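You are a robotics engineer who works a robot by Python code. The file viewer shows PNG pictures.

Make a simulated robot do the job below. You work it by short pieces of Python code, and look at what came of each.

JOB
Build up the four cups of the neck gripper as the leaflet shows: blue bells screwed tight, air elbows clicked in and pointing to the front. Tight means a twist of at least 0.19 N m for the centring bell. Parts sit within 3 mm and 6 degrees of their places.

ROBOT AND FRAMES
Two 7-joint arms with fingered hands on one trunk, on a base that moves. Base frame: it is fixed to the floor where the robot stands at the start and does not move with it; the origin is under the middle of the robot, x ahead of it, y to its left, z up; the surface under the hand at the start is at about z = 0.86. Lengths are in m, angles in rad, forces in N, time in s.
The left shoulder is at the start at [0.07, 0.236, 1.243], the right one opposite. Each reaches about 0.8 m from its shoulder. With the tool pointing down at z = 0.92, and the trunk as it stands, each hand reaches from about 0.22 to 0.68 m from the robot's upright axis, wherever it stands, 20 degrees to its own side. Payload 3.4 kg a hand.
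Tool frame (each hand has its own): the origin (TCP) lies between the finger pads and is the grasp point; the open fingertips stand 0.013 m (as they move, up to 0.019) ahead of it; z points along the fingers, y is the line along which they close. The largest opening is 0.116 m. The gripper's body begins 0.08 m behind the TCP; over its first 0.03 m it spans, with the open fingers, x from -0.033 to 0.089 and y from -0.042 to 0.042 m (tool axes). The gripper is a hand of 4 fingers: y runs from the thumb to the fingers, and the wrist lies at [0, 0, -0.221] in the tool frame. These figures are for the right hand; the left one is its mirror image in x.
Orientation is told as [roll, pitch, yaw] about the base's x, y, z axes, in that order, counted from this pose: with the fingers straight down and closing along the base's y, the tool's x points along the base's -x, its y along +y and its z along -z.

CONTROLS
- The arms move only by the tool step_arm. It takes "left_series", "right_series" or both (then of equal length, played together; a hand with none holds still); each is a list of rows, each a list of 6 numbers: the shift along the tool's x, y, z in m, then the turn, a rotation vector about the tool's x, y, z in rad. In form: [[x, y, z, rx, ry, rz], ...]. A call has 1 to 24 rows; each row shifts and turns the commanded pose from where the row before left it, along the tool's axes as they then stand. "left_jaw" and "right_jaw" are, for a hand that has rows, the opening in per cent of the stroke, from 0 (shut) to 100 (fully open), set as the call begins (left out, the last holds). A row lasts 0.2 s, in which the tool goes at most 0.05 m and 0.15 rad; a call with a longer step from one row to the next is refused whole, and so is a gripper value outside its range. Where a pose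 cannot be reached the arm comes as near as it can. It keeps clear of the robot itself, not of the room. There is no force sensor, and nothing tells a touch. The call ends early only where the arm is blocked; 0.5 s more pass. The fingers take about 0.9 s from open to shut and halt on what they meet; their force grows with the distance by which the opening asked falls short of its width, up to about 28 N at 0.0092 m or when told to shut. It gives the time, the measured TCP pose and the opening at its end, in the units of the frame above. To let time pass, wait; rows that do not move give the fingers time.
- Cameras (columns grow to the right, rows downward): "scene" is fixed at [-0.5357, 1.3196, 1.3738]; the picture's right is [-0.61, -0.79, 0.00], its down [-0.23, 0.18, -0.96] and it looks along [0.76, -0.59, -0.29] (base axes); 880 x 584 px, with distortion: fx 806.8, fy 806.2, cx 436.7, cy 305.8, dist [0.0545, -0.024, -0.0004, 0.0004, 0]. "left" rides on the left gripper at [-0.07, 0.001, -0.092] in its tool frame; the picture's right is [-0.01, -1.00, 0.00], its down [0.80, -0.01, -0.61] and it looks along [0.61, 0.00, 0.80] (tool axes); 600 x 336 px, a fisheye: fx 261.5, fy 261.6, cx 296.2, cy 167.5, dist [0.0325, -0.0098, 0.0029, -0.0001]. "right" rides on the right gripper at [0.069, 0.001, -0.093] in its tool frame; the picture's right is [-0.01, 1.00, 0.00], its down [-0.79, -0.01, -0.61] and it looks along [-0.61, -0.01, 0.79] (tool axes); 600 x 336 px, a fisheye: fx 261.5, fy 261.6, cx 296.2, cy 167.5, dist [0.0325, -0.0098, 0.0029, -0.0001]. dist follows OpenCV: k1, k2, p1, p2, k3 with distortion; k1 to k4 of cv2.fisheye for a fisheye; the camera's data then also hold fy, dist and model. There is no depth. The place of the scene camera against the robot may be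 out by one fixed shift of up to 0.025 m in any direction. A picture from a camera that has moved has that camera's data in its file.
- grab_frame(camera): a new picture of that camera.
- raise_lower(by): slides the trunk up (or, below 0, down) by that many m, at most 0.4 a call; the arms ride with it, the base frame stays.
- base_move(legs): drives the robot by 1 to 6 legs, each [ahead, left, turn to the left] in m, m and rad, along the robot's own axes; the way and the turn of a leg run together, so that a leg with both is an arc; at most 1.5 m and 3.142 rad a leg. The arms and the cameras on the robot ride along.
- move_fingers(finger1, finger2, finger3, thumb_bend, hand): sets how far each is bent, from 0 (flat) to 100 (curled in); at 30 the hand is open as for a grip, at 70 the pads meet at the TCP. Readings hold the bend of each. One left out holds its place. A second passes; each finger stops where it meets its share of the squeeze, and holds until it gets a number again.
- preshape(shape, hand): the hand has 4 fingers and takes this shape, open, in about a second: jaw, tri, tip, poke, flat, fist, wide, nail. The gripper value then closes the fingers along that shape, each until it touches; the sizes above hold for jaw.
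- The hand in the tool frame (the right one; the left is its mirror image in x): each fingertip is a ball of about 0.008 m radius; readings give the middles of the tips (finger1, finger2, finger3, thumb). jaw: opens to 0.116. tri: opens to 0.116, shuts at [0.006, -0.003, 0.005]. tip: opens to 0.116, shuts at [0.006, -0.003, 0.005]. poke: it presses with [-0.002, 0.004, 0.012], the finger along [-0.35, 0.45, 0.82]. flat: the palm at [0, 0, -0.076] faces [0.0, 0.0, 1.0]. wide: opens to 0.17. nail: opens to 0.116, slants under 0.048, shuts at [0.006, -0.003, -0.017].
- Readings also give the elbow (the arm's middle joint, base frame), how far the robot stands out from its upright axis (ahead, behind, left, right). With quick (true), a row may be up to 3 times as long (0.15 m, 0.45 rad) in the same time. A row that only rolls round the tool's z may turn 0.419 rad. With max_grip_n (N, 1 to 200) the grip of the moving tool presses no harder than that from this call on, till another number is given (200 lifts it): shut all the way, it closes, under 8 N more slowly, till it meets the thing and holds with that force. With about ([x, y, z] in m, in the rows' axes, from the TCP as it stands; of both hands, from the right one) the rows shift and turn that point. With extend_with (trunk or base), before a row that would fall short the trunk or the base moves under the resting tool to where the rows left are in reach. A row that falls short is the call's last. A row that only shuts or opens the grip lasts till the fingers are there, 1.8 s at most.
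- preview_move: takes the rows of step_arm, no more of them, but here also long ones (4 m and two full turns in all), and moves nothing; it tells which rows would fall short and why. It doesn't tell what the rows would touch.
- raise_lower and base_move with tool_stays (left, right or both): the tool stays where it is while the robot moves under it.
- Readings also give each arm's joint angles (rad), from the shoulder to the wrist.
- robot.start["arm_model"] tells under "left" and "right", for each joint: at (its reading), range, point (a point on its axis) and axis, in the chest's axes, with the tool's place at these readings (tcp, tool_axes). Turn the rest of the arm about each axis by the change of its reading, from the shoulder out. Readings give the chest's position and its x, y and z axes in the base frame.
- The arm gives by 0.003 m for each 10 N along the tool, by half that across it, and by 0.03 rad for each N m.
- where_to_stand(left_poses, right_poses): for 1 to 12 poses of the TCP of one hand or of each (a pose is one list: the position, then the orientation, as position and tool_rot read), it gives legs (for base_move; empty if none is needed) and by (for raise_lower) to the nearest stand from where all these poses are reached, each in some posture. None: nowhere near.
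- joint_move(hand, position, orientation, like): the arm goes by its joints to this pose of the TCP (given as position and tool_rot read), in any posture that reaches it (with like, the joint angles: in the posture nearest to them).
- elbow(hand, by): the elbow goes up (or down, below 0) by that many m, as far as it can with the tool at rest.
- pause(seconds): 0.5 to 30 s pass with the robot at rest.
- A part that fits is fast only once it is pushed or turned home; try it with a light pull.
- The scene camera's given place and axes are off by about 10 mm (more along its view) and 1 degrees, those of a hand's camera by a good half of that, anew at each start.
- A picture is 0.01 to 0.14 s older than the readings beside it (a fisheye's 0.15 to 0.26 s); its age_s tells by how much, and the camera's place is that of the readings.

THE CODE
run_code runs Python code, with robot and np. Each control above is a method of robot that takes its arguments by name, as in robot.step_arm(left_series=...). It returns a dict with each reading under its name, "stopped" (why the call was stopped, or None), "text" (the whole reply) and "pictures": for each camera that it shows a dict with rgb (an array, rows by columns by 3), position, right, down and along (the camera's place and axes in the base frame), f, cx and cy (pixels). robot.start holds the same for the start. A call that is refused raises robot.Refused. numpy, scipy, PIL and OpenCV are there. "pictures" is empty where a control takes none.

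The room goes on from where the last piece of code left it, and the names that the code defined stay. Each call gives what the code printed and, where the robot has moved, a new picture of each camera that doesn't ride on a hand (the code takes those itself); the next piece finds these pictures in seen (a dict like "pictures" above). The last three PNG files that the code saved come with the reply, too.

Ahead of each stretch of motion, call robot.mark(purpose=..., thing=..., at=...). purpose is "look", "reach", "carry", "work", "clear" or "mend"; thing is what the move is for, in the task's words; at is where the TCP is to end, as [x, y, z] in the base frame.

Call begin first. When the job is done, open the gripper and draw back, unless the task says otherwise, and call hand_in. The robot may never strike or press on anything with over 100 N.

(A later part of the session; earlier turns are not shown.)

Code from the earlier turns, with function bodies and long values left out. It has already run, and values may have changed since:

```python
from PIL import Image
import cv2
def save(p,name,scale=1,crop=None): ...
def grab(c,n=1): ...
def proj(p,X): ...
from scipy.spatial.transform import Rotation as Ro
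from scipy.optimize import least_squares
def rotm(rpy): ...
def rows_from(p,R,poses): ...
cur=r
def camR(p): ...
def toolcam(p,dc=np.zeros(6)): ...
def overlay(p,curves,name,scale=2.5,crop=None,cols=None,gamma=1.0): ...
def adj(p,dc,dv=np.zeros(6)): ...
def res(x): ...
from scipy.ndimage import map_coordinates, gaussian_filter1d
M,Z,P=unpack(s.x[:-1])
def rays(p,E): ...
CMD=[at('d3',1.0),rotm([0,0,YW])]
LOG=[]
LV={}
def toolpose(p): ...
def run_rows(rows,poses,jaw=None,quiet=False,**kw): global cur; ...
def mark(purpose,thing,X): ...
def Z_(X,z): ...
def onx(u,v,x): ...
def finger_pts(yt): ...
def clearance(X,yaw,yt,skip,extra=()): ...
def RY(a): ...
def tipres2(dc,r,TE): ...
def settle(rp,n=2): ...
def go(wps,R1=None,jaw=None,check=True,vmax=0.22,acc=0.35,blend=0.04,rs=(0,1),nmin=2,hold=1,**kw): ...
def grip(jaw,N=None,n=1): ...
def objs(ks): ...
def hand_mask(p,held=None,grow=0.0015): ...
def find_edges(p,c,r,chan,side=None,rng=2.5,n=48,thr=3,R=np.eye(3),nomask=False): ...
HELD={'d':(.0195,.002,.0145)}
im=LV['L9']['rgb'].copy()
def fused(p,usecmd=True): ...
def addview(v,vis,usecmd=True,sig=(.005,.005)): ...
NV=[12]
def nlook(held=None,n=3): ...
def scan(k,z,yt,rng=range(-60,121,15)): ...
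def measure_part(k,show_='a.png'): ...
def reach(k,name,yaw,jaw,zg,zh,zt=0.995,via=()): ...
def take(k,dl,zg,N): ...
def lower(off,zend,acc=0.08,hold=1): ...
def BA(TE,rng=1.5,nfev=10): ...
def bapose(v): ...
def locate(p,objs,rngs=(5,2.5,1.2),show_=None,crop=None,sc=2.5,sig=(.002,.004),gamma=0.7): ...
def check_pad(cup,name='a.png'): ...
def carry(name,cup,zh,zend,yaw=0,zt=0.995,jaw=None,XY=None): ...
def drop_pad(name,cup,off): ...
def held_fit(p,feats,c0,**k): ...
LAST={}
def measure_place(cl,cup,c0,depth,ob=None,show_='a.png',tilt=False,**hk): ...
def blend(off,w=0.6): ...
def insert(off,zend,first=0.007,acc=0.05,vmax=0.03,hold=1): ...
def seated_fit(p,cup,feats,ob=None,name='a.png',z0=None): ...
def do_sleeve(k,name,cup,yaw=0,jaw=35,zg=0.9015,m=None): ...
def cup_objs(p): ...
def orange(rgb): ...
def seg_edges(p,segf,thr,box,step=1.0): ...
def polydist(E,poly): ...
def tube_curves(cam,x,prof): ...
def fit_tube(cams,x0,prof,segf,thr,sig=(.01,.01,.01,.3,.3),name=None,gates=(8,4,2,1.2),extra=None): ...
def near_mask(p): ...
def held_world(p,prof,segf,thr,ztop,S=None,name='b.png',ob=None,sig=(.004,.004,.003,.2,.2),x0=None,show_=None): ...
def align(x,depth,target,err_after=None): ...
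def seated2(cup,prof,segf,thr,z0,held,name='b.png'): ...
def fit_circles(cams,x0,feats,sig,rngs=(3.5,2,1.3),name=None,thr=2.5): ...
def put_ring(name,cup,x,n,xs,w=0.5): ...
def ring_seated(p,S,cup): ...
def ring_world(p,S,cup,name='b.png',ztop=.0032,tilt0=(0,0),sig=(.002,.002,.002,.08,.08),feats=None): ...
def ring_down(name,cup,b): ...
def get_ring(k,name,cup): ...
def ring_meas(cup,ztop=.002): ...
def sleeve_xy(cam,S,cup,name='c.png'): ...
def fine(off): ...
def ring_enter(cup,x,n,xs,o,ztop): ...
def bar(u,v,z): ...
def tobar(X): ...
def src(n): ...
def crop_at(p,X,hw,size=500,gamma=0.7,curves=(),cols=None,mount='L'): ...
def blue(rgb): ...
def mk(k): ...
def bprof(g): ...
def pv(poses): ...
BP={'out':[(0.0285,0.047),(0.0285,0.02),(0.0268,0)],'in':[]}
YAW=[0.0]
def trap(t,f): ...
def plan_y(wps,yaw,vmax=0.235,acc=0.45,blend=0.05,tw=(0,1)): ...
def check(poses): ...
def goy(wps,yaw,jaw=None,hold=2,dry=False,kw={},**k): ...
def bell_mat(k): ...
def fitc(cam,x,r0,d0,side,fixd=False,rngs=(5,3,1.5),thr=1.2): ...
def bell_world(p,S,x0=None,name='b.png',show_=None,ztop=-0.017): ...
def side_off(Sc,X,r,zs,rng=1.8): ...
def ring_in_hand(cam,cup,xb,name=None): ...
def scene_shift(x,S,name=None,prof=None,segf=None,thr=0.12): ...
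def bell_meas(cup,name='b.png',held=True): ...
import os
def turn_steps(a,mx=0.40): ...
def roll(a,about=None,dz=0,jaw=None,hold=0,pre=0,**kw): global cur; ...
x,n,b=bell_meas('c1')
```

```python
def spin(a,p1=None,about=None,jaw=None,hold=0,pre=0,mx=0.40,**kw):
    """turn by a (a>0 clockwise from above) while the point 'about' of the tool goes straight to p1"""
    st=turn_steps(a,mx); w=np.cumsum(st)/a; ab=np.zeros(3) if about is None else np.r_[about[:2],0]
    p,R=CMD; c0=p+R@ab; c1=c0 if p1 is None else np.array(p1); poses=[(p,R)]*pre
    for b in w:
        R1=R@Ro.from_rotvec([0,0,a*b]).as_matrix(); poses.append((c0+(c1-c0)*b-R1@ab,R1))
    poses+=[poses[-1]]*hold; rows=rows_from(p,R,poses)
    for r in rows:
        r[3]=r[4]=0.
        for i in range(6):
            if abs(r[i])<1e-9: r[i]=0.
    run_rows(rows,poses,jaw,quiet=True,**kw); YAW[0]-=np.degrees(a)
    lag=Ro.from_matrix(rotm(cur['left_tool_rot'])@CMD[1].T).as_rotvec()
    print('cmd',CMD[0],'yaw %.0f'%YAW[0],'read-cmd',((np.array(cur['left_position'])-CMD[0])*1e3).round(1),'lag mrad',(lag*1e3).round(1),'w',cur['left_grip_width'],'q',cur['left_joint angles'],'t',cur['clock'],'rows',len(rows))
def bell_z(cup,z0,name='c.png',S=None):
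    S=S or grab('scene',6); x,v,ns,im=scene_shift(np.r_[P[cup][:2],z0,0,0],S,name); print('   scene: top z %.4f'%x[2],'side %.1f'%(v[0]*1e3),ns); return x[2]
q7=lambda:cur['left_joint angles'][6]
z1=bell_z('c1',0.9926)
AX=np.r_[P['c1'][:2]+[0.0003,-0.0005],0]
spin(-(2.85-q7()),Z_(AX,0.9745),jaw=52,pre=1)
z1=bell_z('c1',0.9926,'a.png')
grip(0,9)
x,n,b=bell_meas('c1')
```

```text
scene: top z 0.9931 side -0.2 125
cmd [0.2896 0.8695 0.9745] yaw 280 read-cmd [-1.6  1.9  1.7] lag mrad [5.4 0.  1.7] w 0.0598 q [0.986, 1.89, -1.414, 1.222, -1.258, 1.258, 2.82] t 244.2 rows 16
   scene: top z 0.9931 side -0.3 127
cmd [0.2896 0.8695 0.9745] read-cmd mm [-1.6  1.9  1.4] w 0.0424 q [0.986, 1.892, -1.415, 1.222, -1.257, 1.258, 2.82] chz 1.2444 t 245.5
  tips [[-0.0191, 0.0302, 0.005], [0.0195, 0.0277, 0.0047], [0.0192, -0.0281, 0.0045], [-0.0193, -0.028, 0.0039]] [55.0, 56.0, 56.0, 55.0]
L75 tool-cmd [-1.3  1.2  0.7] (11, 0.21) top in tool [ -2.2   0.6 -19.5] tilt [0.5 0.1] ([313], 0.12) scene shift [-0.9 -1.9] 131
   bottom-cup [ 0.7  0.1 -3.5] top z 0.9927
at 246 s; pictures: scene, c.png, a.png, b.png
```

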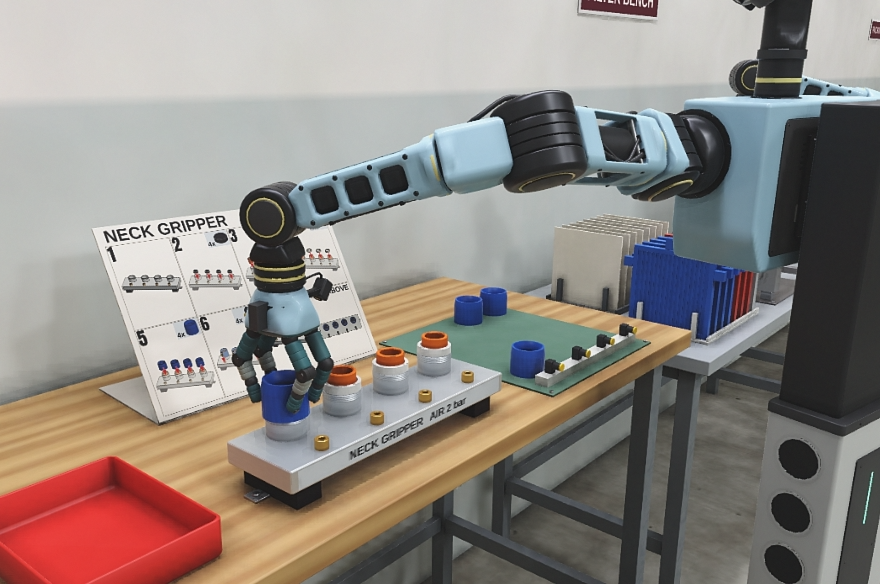

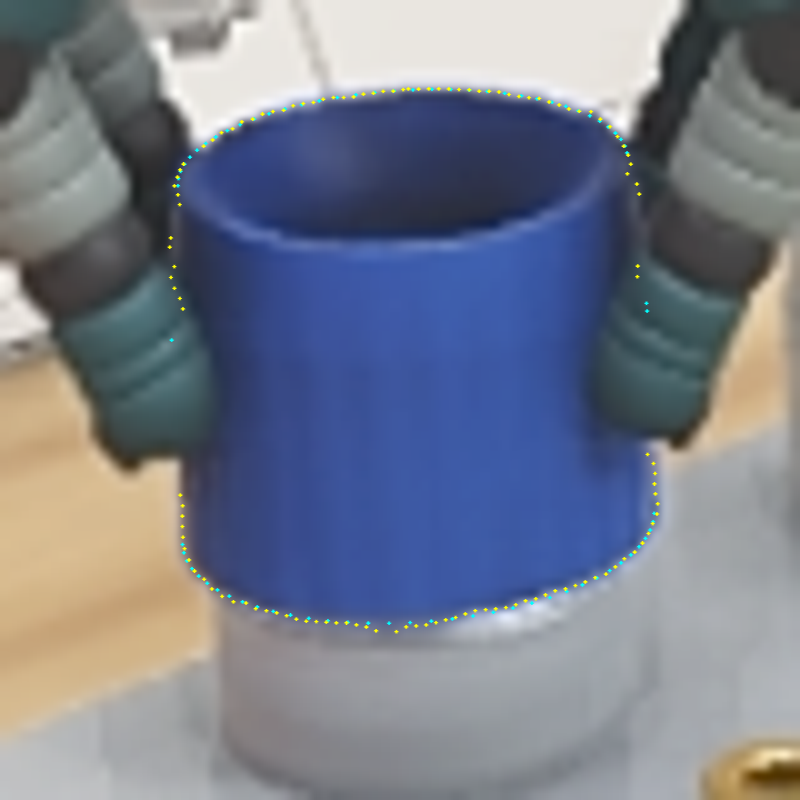

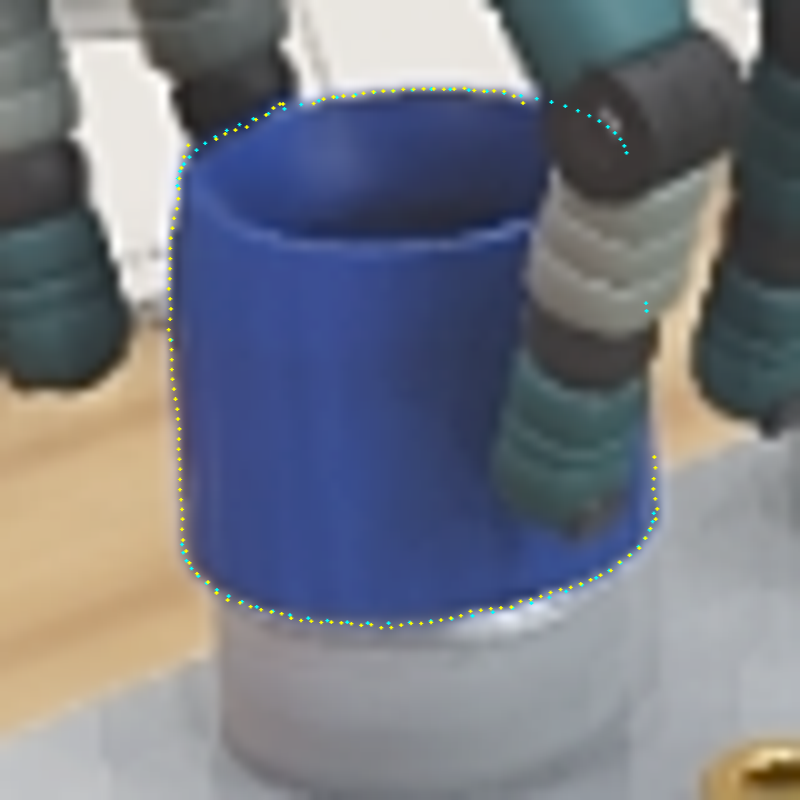

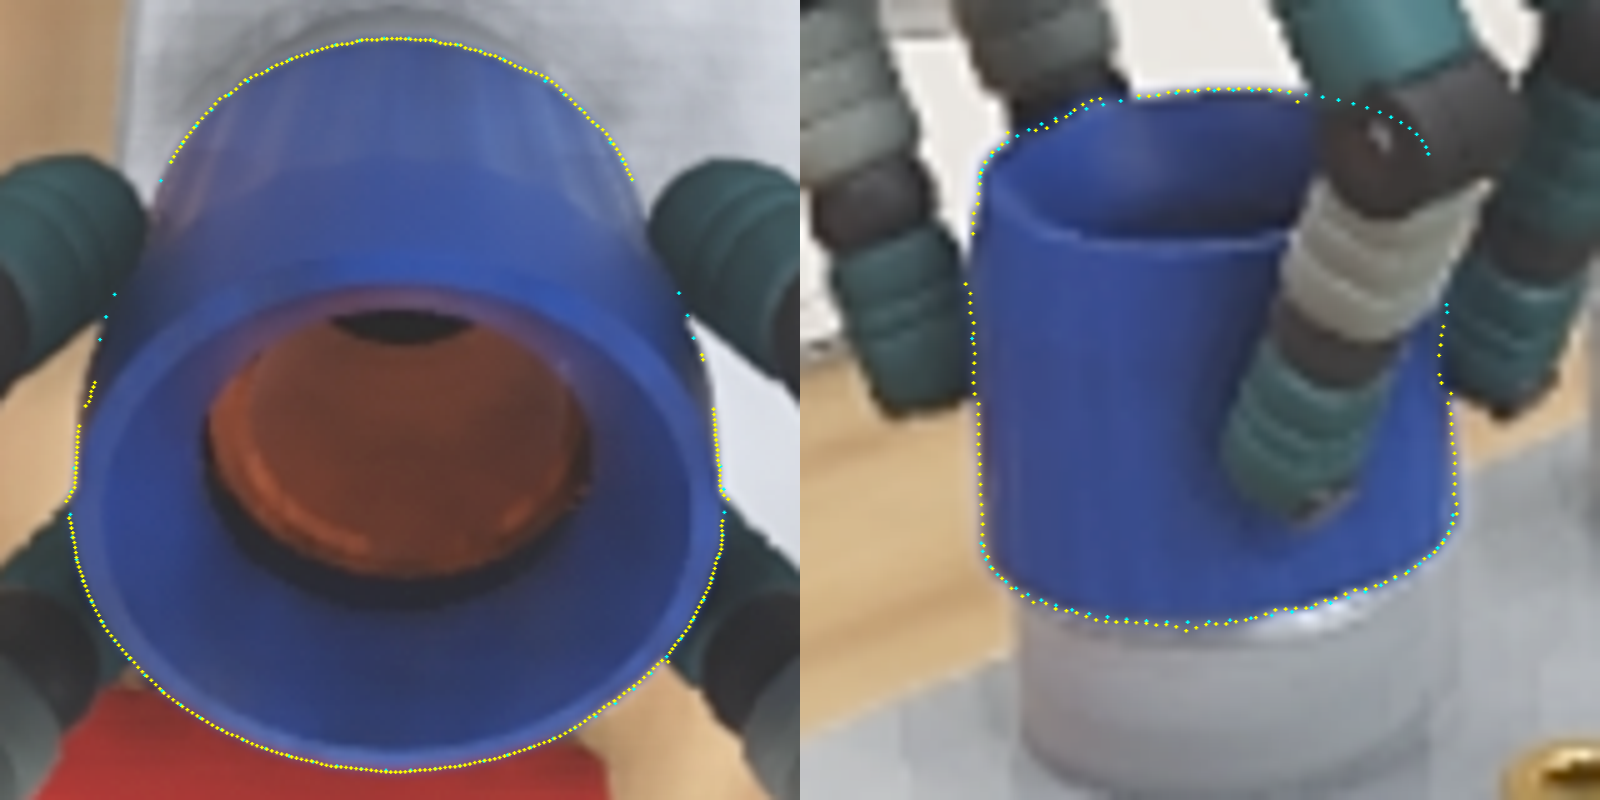

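```python
ab=LAST['tin']*[0.8,0.8,0]; pA=LAST['p']
spin(q7()+2.83,CMD[0]+CMD[1]@ab+[0,0,-0.0025],about=ab,hold=1)
z1=bell_z('c1',0.991,'a.png')
x,n,b=bell_meas('c1')
```

```text
cmd [0.2889 0.8685 0.972 ] yaw -44 read-cmd [-0.5  1.6  0.2] lag mrad [1.6 2.6 2.5] w 0.0422 q [1.265, 1.887, -1.573, 1.229, -1.384, 1.326, -2.805] t 249.3 rows 16
   scene: top z 0.9913 side -0.1 115
L76 tool-cmd [-1.6  1.2 -0.5] (50, 0.19) top in tool [ -2.5   1.2 -20.1] tilt [0.2 0.5] ([313], 0.15) scene shift [-0.3 -0.7] 114
   bottom-cup [ 0.6 -0.2 -5.3] top z 0.9910
at 249 s; pictures: scene, a.png, b.png
```

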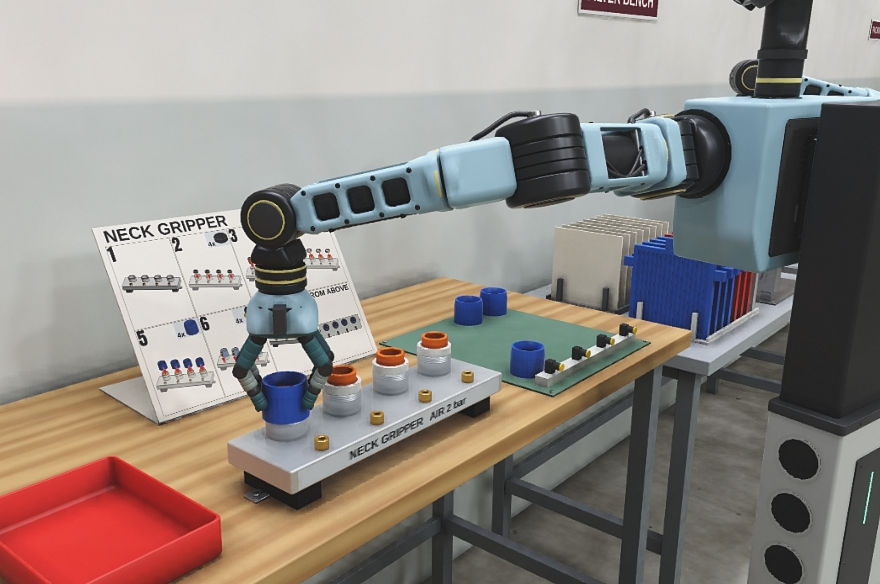

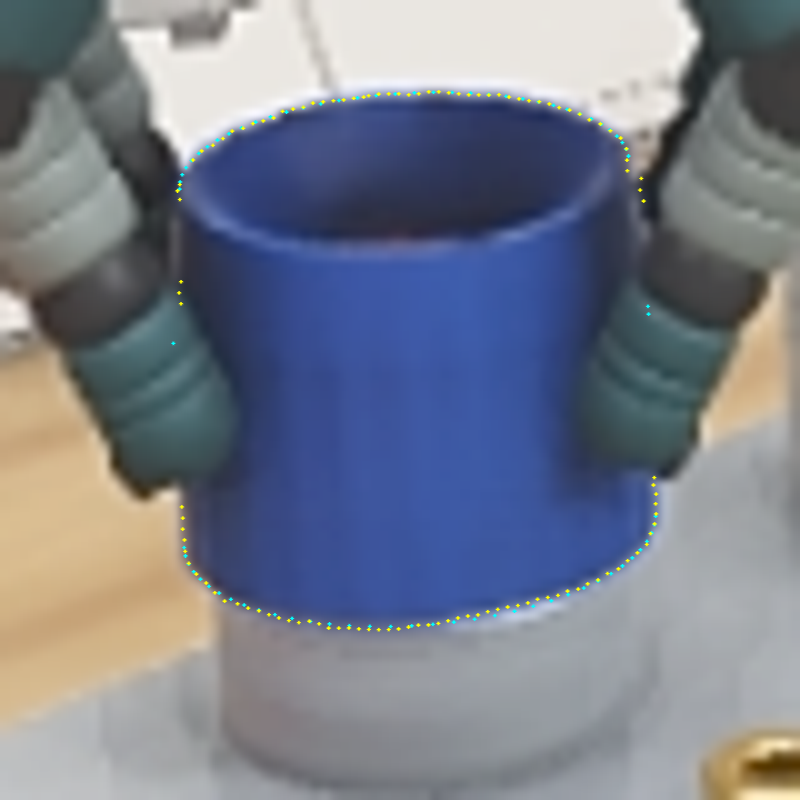

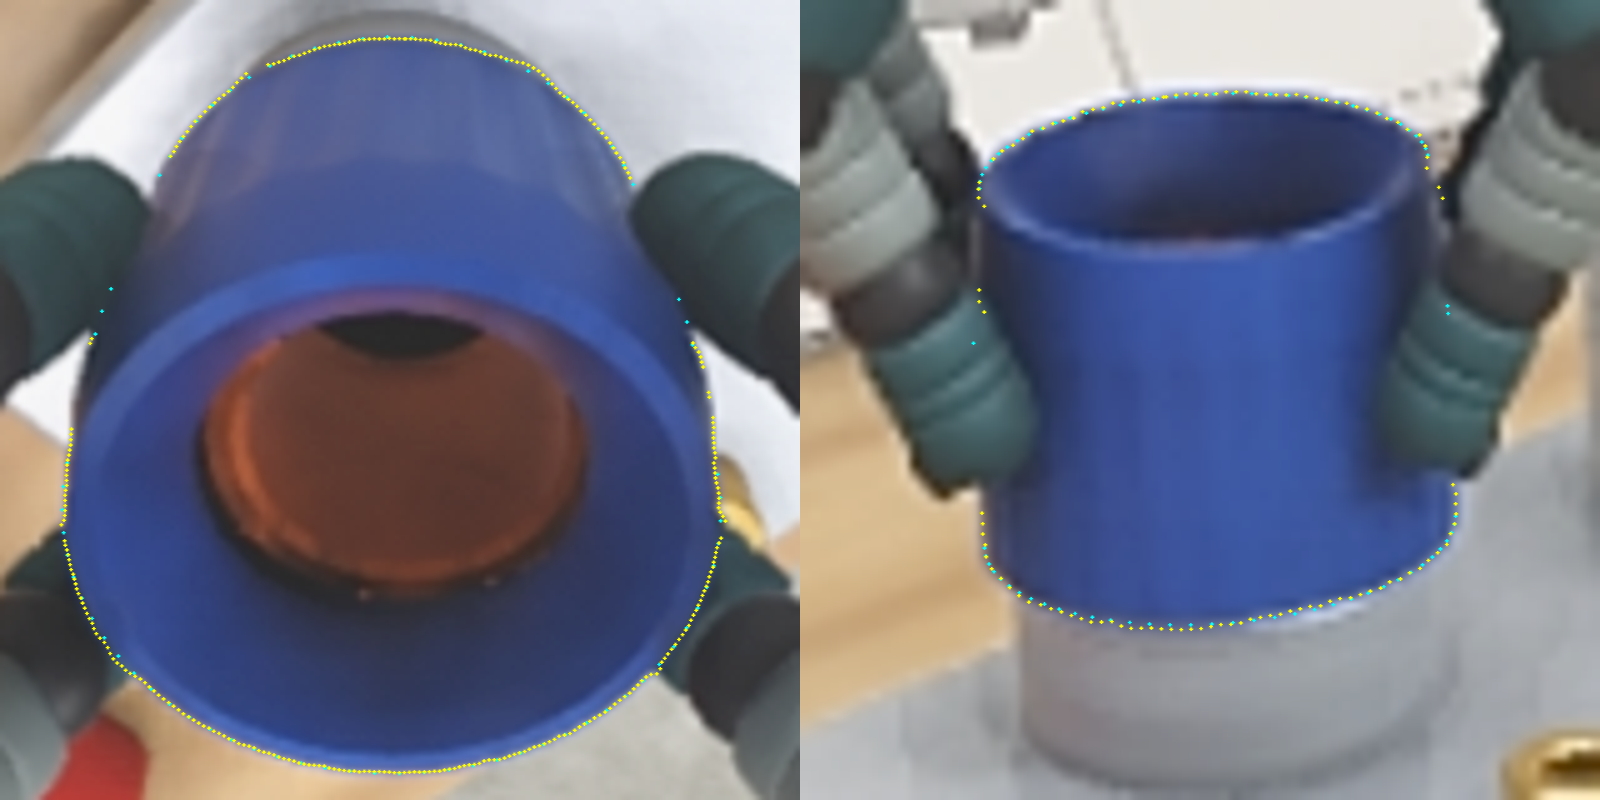

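```python
def stroke(cup,AX,ztop,N=9,qe=-2.83,a=None):
    spin(-(2.85-q7()),Z_(AX,ztop-0.0185),jaw=52,pre=1)
    grip(0,N)
    p=nlook(HELD['b'],2); tc=toolcam(p,M['L'])
    q=fused(p); cam=adj(q,M['L']); cam['fmask']=near_mask(p); tp,R=toolpose(q)
    x,i2=fit_tube([(cam,0.4)],np.r_[tp+R@[0,0,-0.018],0,0],BP,blue,0.12,(.004,.004,.003,.01,.01),None,gates=(7,4,2,1.2)); tin=R.T@(x[:3]-tp); print('   in tool',(tin*1e3).round(1),i2)
    ab=tin*[0.8,0.8,0]; a=a or q7()-qe; LAST['p0']=p
    spin(a,CMD[0]+CMD[1]@ab+[0,0,-0.002*a/(2*np.pi)-0.0003],about=ab,hold=1)
    return bell_z(cup,ztop-0.0015,'a.png')
AX=np.r_[P['c1'][:2]+[0.0012,-0.0013],0]
z2=stroke('c1',AX,z1)
x,n,b=bell_meas('c1')
```

```text
cmd [0.2905 0.8687 0.9728] yaw 280 read-cmd [-0.3  1.2 -0.1] lag mrad [-1.9  4.6  3.7] w 0.0601 q [0.963, 1.885, -1.396, 1.216, -1.251, 1.265, 2.829] t 253.8 rows 16
cmd [0.2905 0.8687 0.9728] read-cmd mm [-0.4  1.2 -0.4] w 0.0432 q [0.965, 1.885, -1.396, 1.216, -1.25, 1.264, 2.826] chz 1.242 t 255.1
  tips [[-0.0192, 0.0283, 0.0042], [0.0196, 0.0287, 0.0039], [0.0189, -0.0296, 0.004], [-0.0178, -0.0295, 0.0033]] [57.0, 55.0, 55.0, 55.0]
   in tool [ -0.7  -0.9 -19.2] ([318], 0.17)
cmd [0.2899 0.8688 0.9707] yaw -44 read-cmd [-0.6  3.   2.3] lag mrad [-0.7 -3.1  0.5] w 0.0428 q [1.269, 1.88, -1.576, 1.222, -1.379, 1.325, -2.81] t 258.8 rows 16
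   scene: top z 0.9896 side -0.1 118
L78 tool-cmd [0.9 1.3 0.9] (40, 0.19) top in tool [ -1.2  -0.1 -19.2] tilt [0.5 1. ] ([304], 0.17) scene shift [ 0.5 -2.1] 120
   bottom-cup [ 1.4 -0.7 -7.6] top z 0.9887
at 259 s; pictures: scene, a.png, b.png
```

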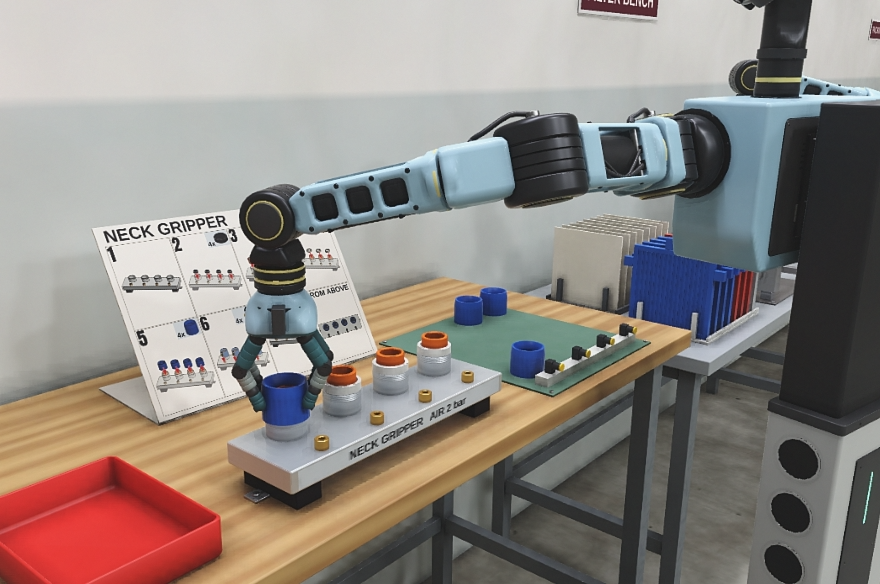

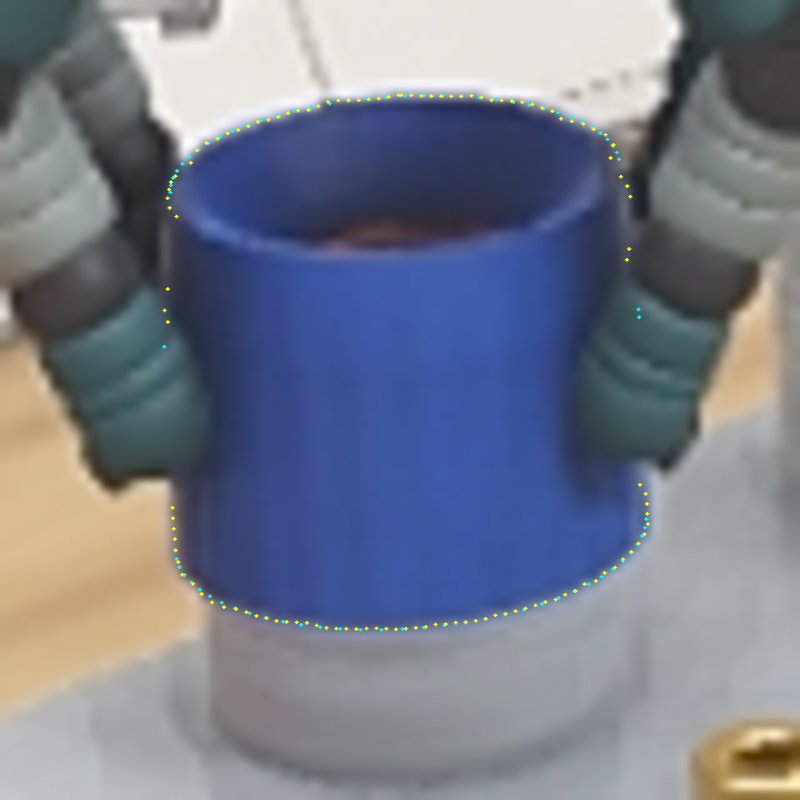

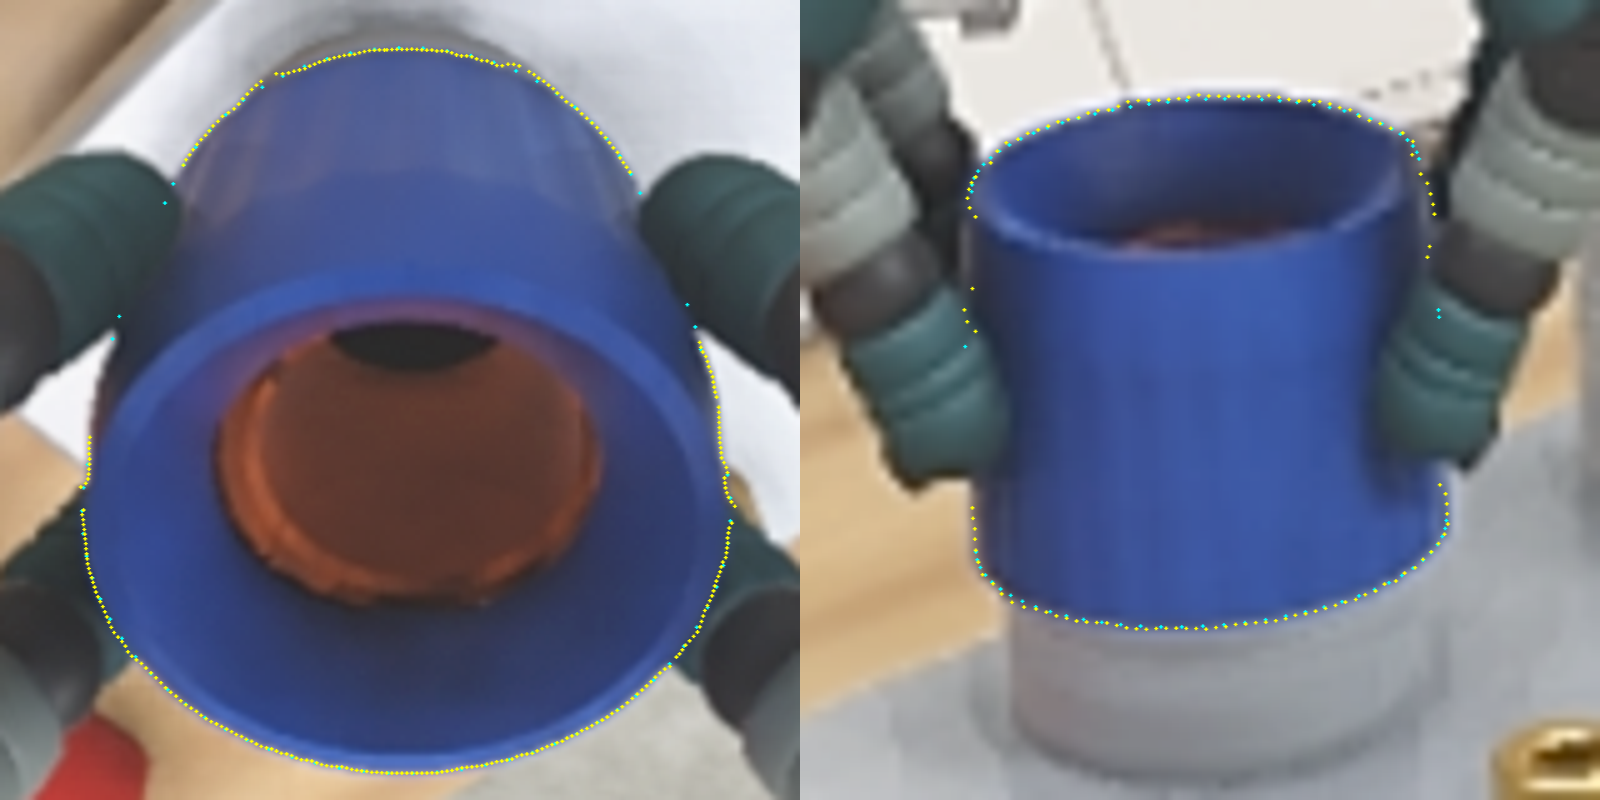

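```python
def regrip(AX,ztop,N=9,qs=2.85):
    spin(-(qs-q7()),Z_(AX,ztop-0.0185),jaw=52,pre=1)
    grip(0,N)
    p=nlook(HELD['b'],2)
    q=fused(p); cam=adj(q,M['L']); cam['fmask']=near_mask(p); tp,R=toolpose(q)
    x,i2=fit_tube([(cam,0.4)],np.r_[tp+R@[0,0,-0.018],0,0],BP,blue,0.12,(.004,.004,.003,.01,.01),None,gates=(7,4,2,1.2)); tin=R.T@(x[:3]-tp); print('   in tool',(tin*1e3).round(1),i2)
    LAST['p0']=p; return tin*[0.8,0.8,0]
def screw(a,ab,follow=True,hold=0,mx=0.40):
    spin(a,CMD[0]+CMD[1]@ab+[0,0,-0.002*a/(2*np.pi)*follow],about=ab,hold=hold,mx=mx)
    return Ro.from_matrix(rotm(cur['left_tool_rot'])@CMD[1].T).as_rotvec()[2]
ab=regrip(AX,z2)
z=z2; PS=[LAST['p0']]
for i in range(5):
    lag=screw(1.1,ab,hold=1); zn=bell_z('c1',z-0.0003,'a.png'); PS.append(nlook(HELD['b'],6))
    if lag>0.008 or z-zn<0.00012: z=zn; break
    z=zn
```

```text
cmd [0.2905 0.8687 0.9711] yaw 280 read-cmd [-0.8  2.1  1.8] lag mrad [-2.3  5.5  3.7] w 0.0606 q [1.044, 1.88, -1.456, 1.216, -1.279, 1.271, 2.836] t 263.4 rows 16
cmd [0.2905 0.8687 0.9711] read-cmd mm [-0.6  2.1  1.6] w 0.0409 q [1.044, 1.88, -1.454, 1.216, -1.279, 1.271, 2.834] chz 1.2459 t 264.9
  tips [[-0.0187, 0.0281, 0.0043], [0.0196, 0.029, 0.0036], [0.0181, -0.0282, 0.0041], [-0.0191, -0.028, 0.0037]] [56.0, 55.0, 56.0, 56.0]
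   in tool [ -0.7  -0.  -19.6] ([313], 0.17)
cmd [0.291  0.8685 0.9707] yaw 217 read-cmd [-1.6  2.7  1.7] lag mrad [-0.3  4.2  4.7] w 0.0405 q [1.051, 1.885, -1.447, 1.222, -1.288, 1.281, 1.742] t 266.4 rows 5
   scene: top z 0.9893 side -0.0 98
cmd [0.2912 0.868  0.9704] yaw 154 read-cmd [-2.4  3.3  0. ] lag mrad [0.9 3.9 0.5] w 0.0403 q [1.148, 1.878, -1.506, 1.222, -1.335, 1.3, 0.648] t 267.9 rows 5
   scene: top z 0.9890 side 0.1 119
cmd [0.2907 0.8676 0.97  ] yaw 91 read-cmd [-1.3  4.6  0.4] lag mrad [-0.5  1.9 23.5] w 0.0387 q [1.196, 1.881, -1.536, 1.225, -1.354, 1.307, -0.428] t 269.6 rows 5
   scene: top z 0.9888 side -0.1 120
at 270 s; pictures: scene, a.png
```

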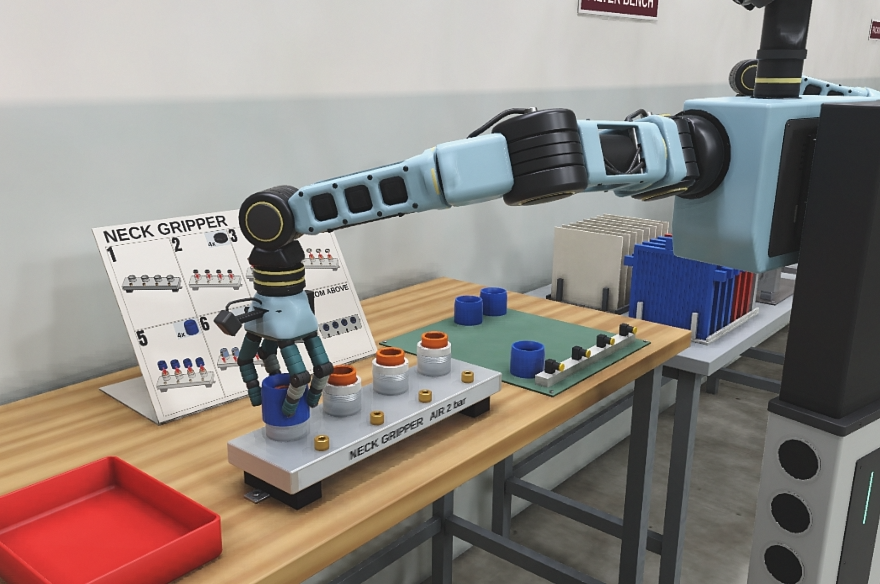

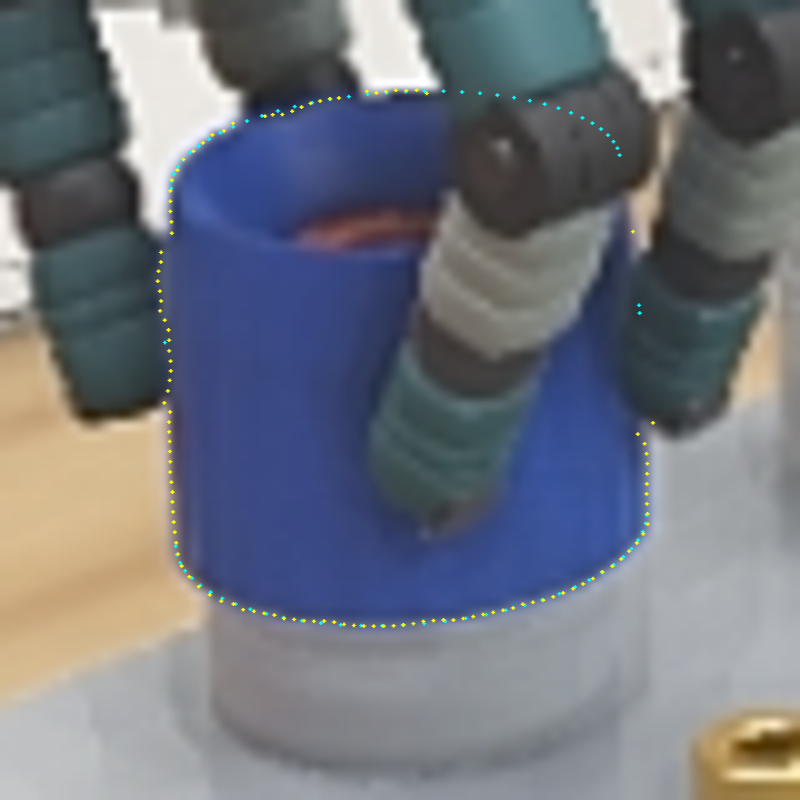

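```python
PS[0]=PS[0]
ims=[]
for p in PS:
    a=p['rgb'][60:230,215:385].astype(float); ims.append(np.array(Image.fromarray(np.clip((a/255)**0.7*255,0,255).astype(np.uint8)).resize((510,510),Image.BICUBIC)))
Image.fromarray(np.vstack([np.hstack(ims[:2]),np.hstack(ims[2:4])])).save('a.png')
def ribs(p):
    q=fused(p); cam=adj(q,M['L']); cam['fmask']=near_mask(p); tp,R=toolpose(q)
    x,i2=fit_tube([(cam,0.4)],np.r_[tp+R@[0,0,-0.018],0,0],BP,blue,0.12,(.004,.004,.003,.01,.01),None,gates=(7,4,2,1.2))
    an=np.radians(np.arange(-42,42.1,0.5)); ds=np.linspace(0.022,0.044,30)
    X=x[:3]+(np.stack([-np.cos(an),np.sin(an),0*an],1)*0.0285)[None]@R.T-ds[:,None,None]*np.array([0,0,1.])
    px=proj(cam,X.reshape(-1,3)); g=map_coordinates(p['rgb'].astype(float).mean(-1),[px[:,1],px[:,0]],order=1).reshape(len(ds),-1).mean(0)
    return g-gaussian_filter1d(g,14)
import matplotlib
im=np.full((600,1000,3),255,np.uint8)
for i,p in enumerate(PS):
    g=ribs(p); cv2.polylines(im,[np.c_[np.arange(len(g))*5.9,80+i*140-g*25].astype(np.int32)],False,(0,0,0),2)
Image.fromarray(im).save('b.png')
```

```text
Traceback (most recent call last):
  File "code102", line 13, in <module>
    import matplotlib
ModuleNotFoundError: No module named 'matplotlib'
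at 270 s; pictures: a.png
```

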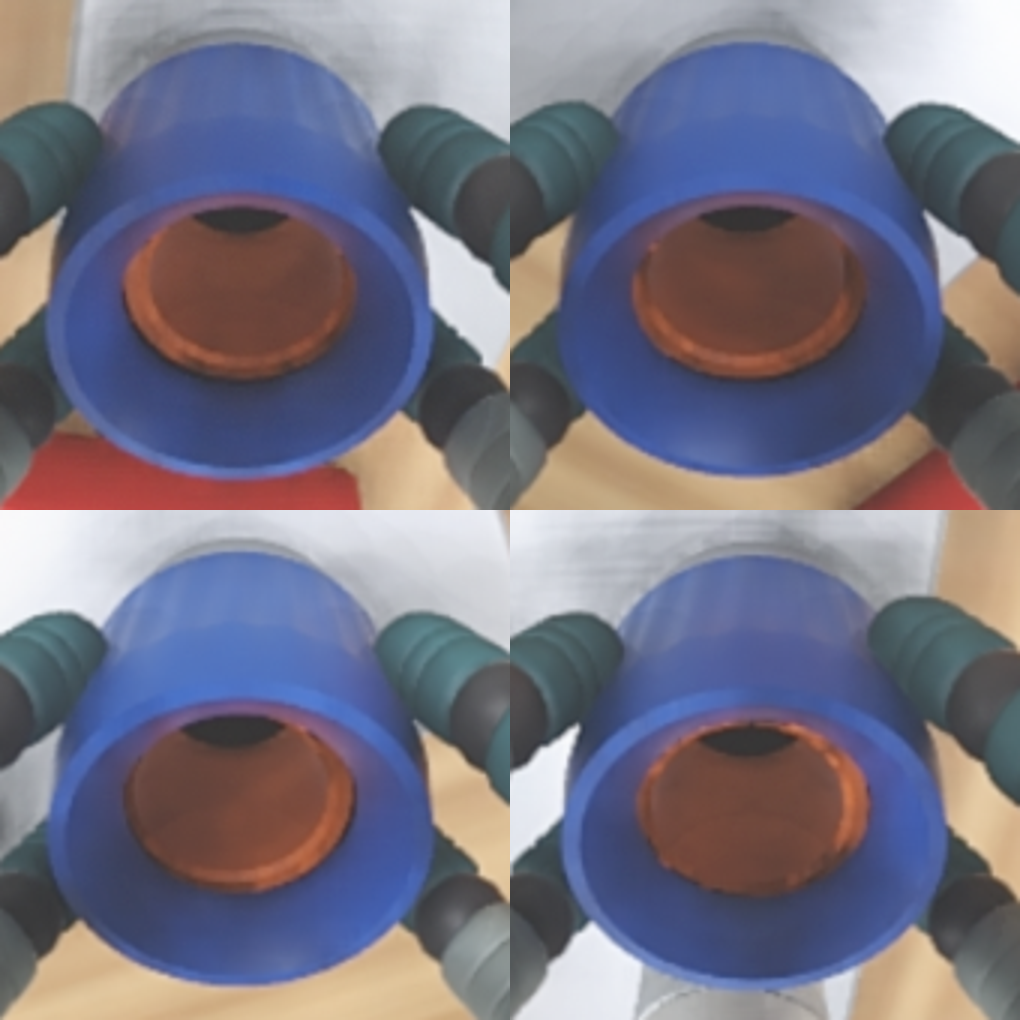

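```python
def relax(pa,pb):
    """turn of the hand camera about the tool's z between two pictures, from the background"""
    m=(1-cv2.dilate(np.maximum(pa['mask'],pb['mask']),np.ones((15,15),np.uint8))).astype(np.uint8); yy,xx=np.mgrid[:336,:600]; m[np.hypot(xx-296,yy-167)>285]=0; m[250:]=0
    ga,gb=[cv2.cvtColor(p['rgb'],cv2.COLOR_RGB2GRAY) for p in (pa,pb)]
    f=cv2.goodFeaturesToTrack(ga,200,0.01,6,mask=m); g,st,er=cv2.calcOpticalFlowPyrLK(ga,gb,f,None,winSize=(13,13),maxLevel=1); k=st[:,0]==1; f=f[k,0]; g=g[k,0]
    cam=adj(fused(pa),M['L']); tp,R=toolpose(fused(pa)); W=rays(cam,f)@camR(cam).T; t=np.clip((0.88-cam['position'][2])/np.minimum(W[:,2],-0.05),0,0.6); X=cam['position']+W*t[:,None]
    def r(v): return (proj(cam,(X-tp)@Ro.from_rotvec([0,0,v[0]]).as_matrix()+tp-v[1:])-g).ravel()
    s=least_squares(lambda v:np.r_[r(v),v[1:]/0.004],np.zeros(4),loss='cauchy',f_scale=0.3,x_scale=1e-3); return (s.x*1e3).round(1),len(f)
def let_go(name,cup):
    pa=nlook(HELD['b'],3); qa=q7(); mark('clear',name,CMD[0]+[0,0,0.05]); grip(60); pb=nlook(HELD['b'],3)
    v=relax(pa,pb); print('   spring back: q7 %.1f mrad; picture'%((qa-q7())*1e3),v,'-> twist %.2f N m'%(-v[0][0]/30))
    return bell_z(cup,0.989,'c.png')
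ZB={'c1':let_go('blue bell 1','c1')}
mark('reach','blue bell 2',Z_(P['b1'],0.894))
goy([Z_(CMD[0],1.035),Z_(P['b1'],1.01),Z_(P['b1'],0.936)],180,blend=0.04)
dl,i=bell_mat('b1'); save(LV['L%d'%(NV[0]-1)],'b.png',2.5)
```

```text
cmd [0.2907 0.8676 0.97  ] read-cmd mm [0.6 0.4 0.1] w 0.0693 q [1.197, 1.88, -1.538, 1.227, -1.353, 1.309, -0.447] chz 1.2442 t 270.9
  tips [[-0.0188, 0.0441, 0.0047], [0.0191, 0.0421, 0.0035], [0.0192, -0.0419, 0.0033], [-0.0191, -0.0428, 0.0028]] [45.0, 46.0, 46.0, 46.0]
   spring back: q7 19.0 mrad; picture (array([-27.6,   2.4,  -3.5,  -0.1]), 82) -> twist 0.92 N m
   scene: top z 0.9888 side -0.1 129
left hand would fall short: row 12 (row 12: joint 4 at its end (1 is at the shoulder); short by 0.012 m and 0.035 rad; another posture of the arm reaches the last pose; with extend_with the robot looks for a place from which the rows are in reach)
left fingertips at the last pose, as now bent (base frame): [[0.356, 0.336, 0.931], [0.393, 0.346, 0.932], [0.375, 0.43, 0.932], [0.338, 0.421, 0.932]]
Traceback (most recent call last):
  File "code103", line 15, in <module>
    goy([Z_(CMD[0],1.035),Z_(P['b1'],1.01),Z_(P['b1'],0.936)],180,blend=0.04)
    ~~~^^^^^^^^^^^^^^^^^^^^^^^^^^^^^^^^^^^^^^^^^^^^^^^^^^^^^^^^^^^^^^^^^^^^^^
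  File "code89", line 21, in goy
    rows,poses=settle(plan_y(wps,yaw,**k),hold); check(poses); print('  rows',len(rows))
                                                 ~~~~~^^^^^^^
  File "code89", line 19, in check
    if 'every row is in reach' not in t: print(t); raise RuntimeError('reach')
                                                   ^^^^^^^^^^^^^^^^^^^^^^^^^^^
RuntimeError: reach
at 271 s; pictures: scene, c.png
```

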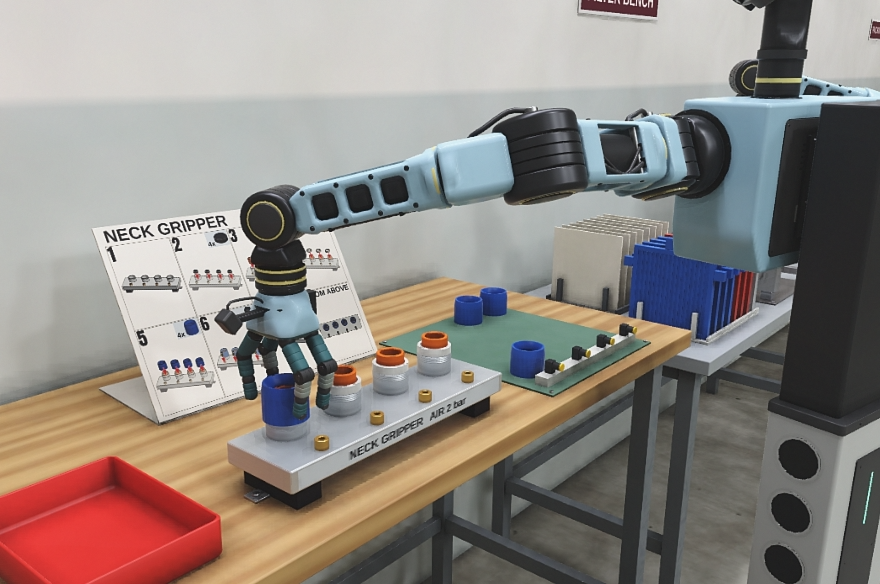

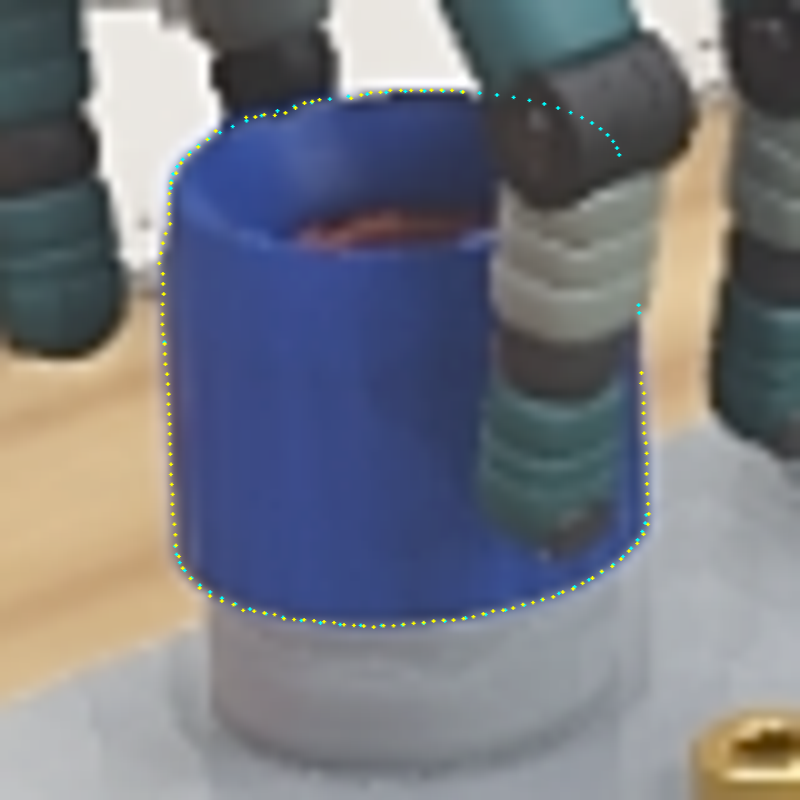

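```python
mark('reach','blue bell 2',Z_(P['b3'],0.894))
goy([Z_(CMD[0],1.035),Z_(P['b3'],0.99),Z_(P['b3'],0.936)],105,blend=0.04)
dl,i=bell_mat('b3'); save(LV['L%d'%(NV[0]-1)],'b.png',2.5)
```

```text
rows 22
cmd [0.64   0.2798 0.936 ] read-cmd mm [0.  1.5 0.7] w 0.0691 q [1.264, 0.335, -1.314, 1.066, -1.894, 1.559, 1.168] chz 1.2456 t 276.3
L85 b3 seen-model [-0.2  1.7  1.2] seen-tool [-0.1  1. ] ([270], 0.13)
at 276 s; pictures: scene, a.png, b.png
```

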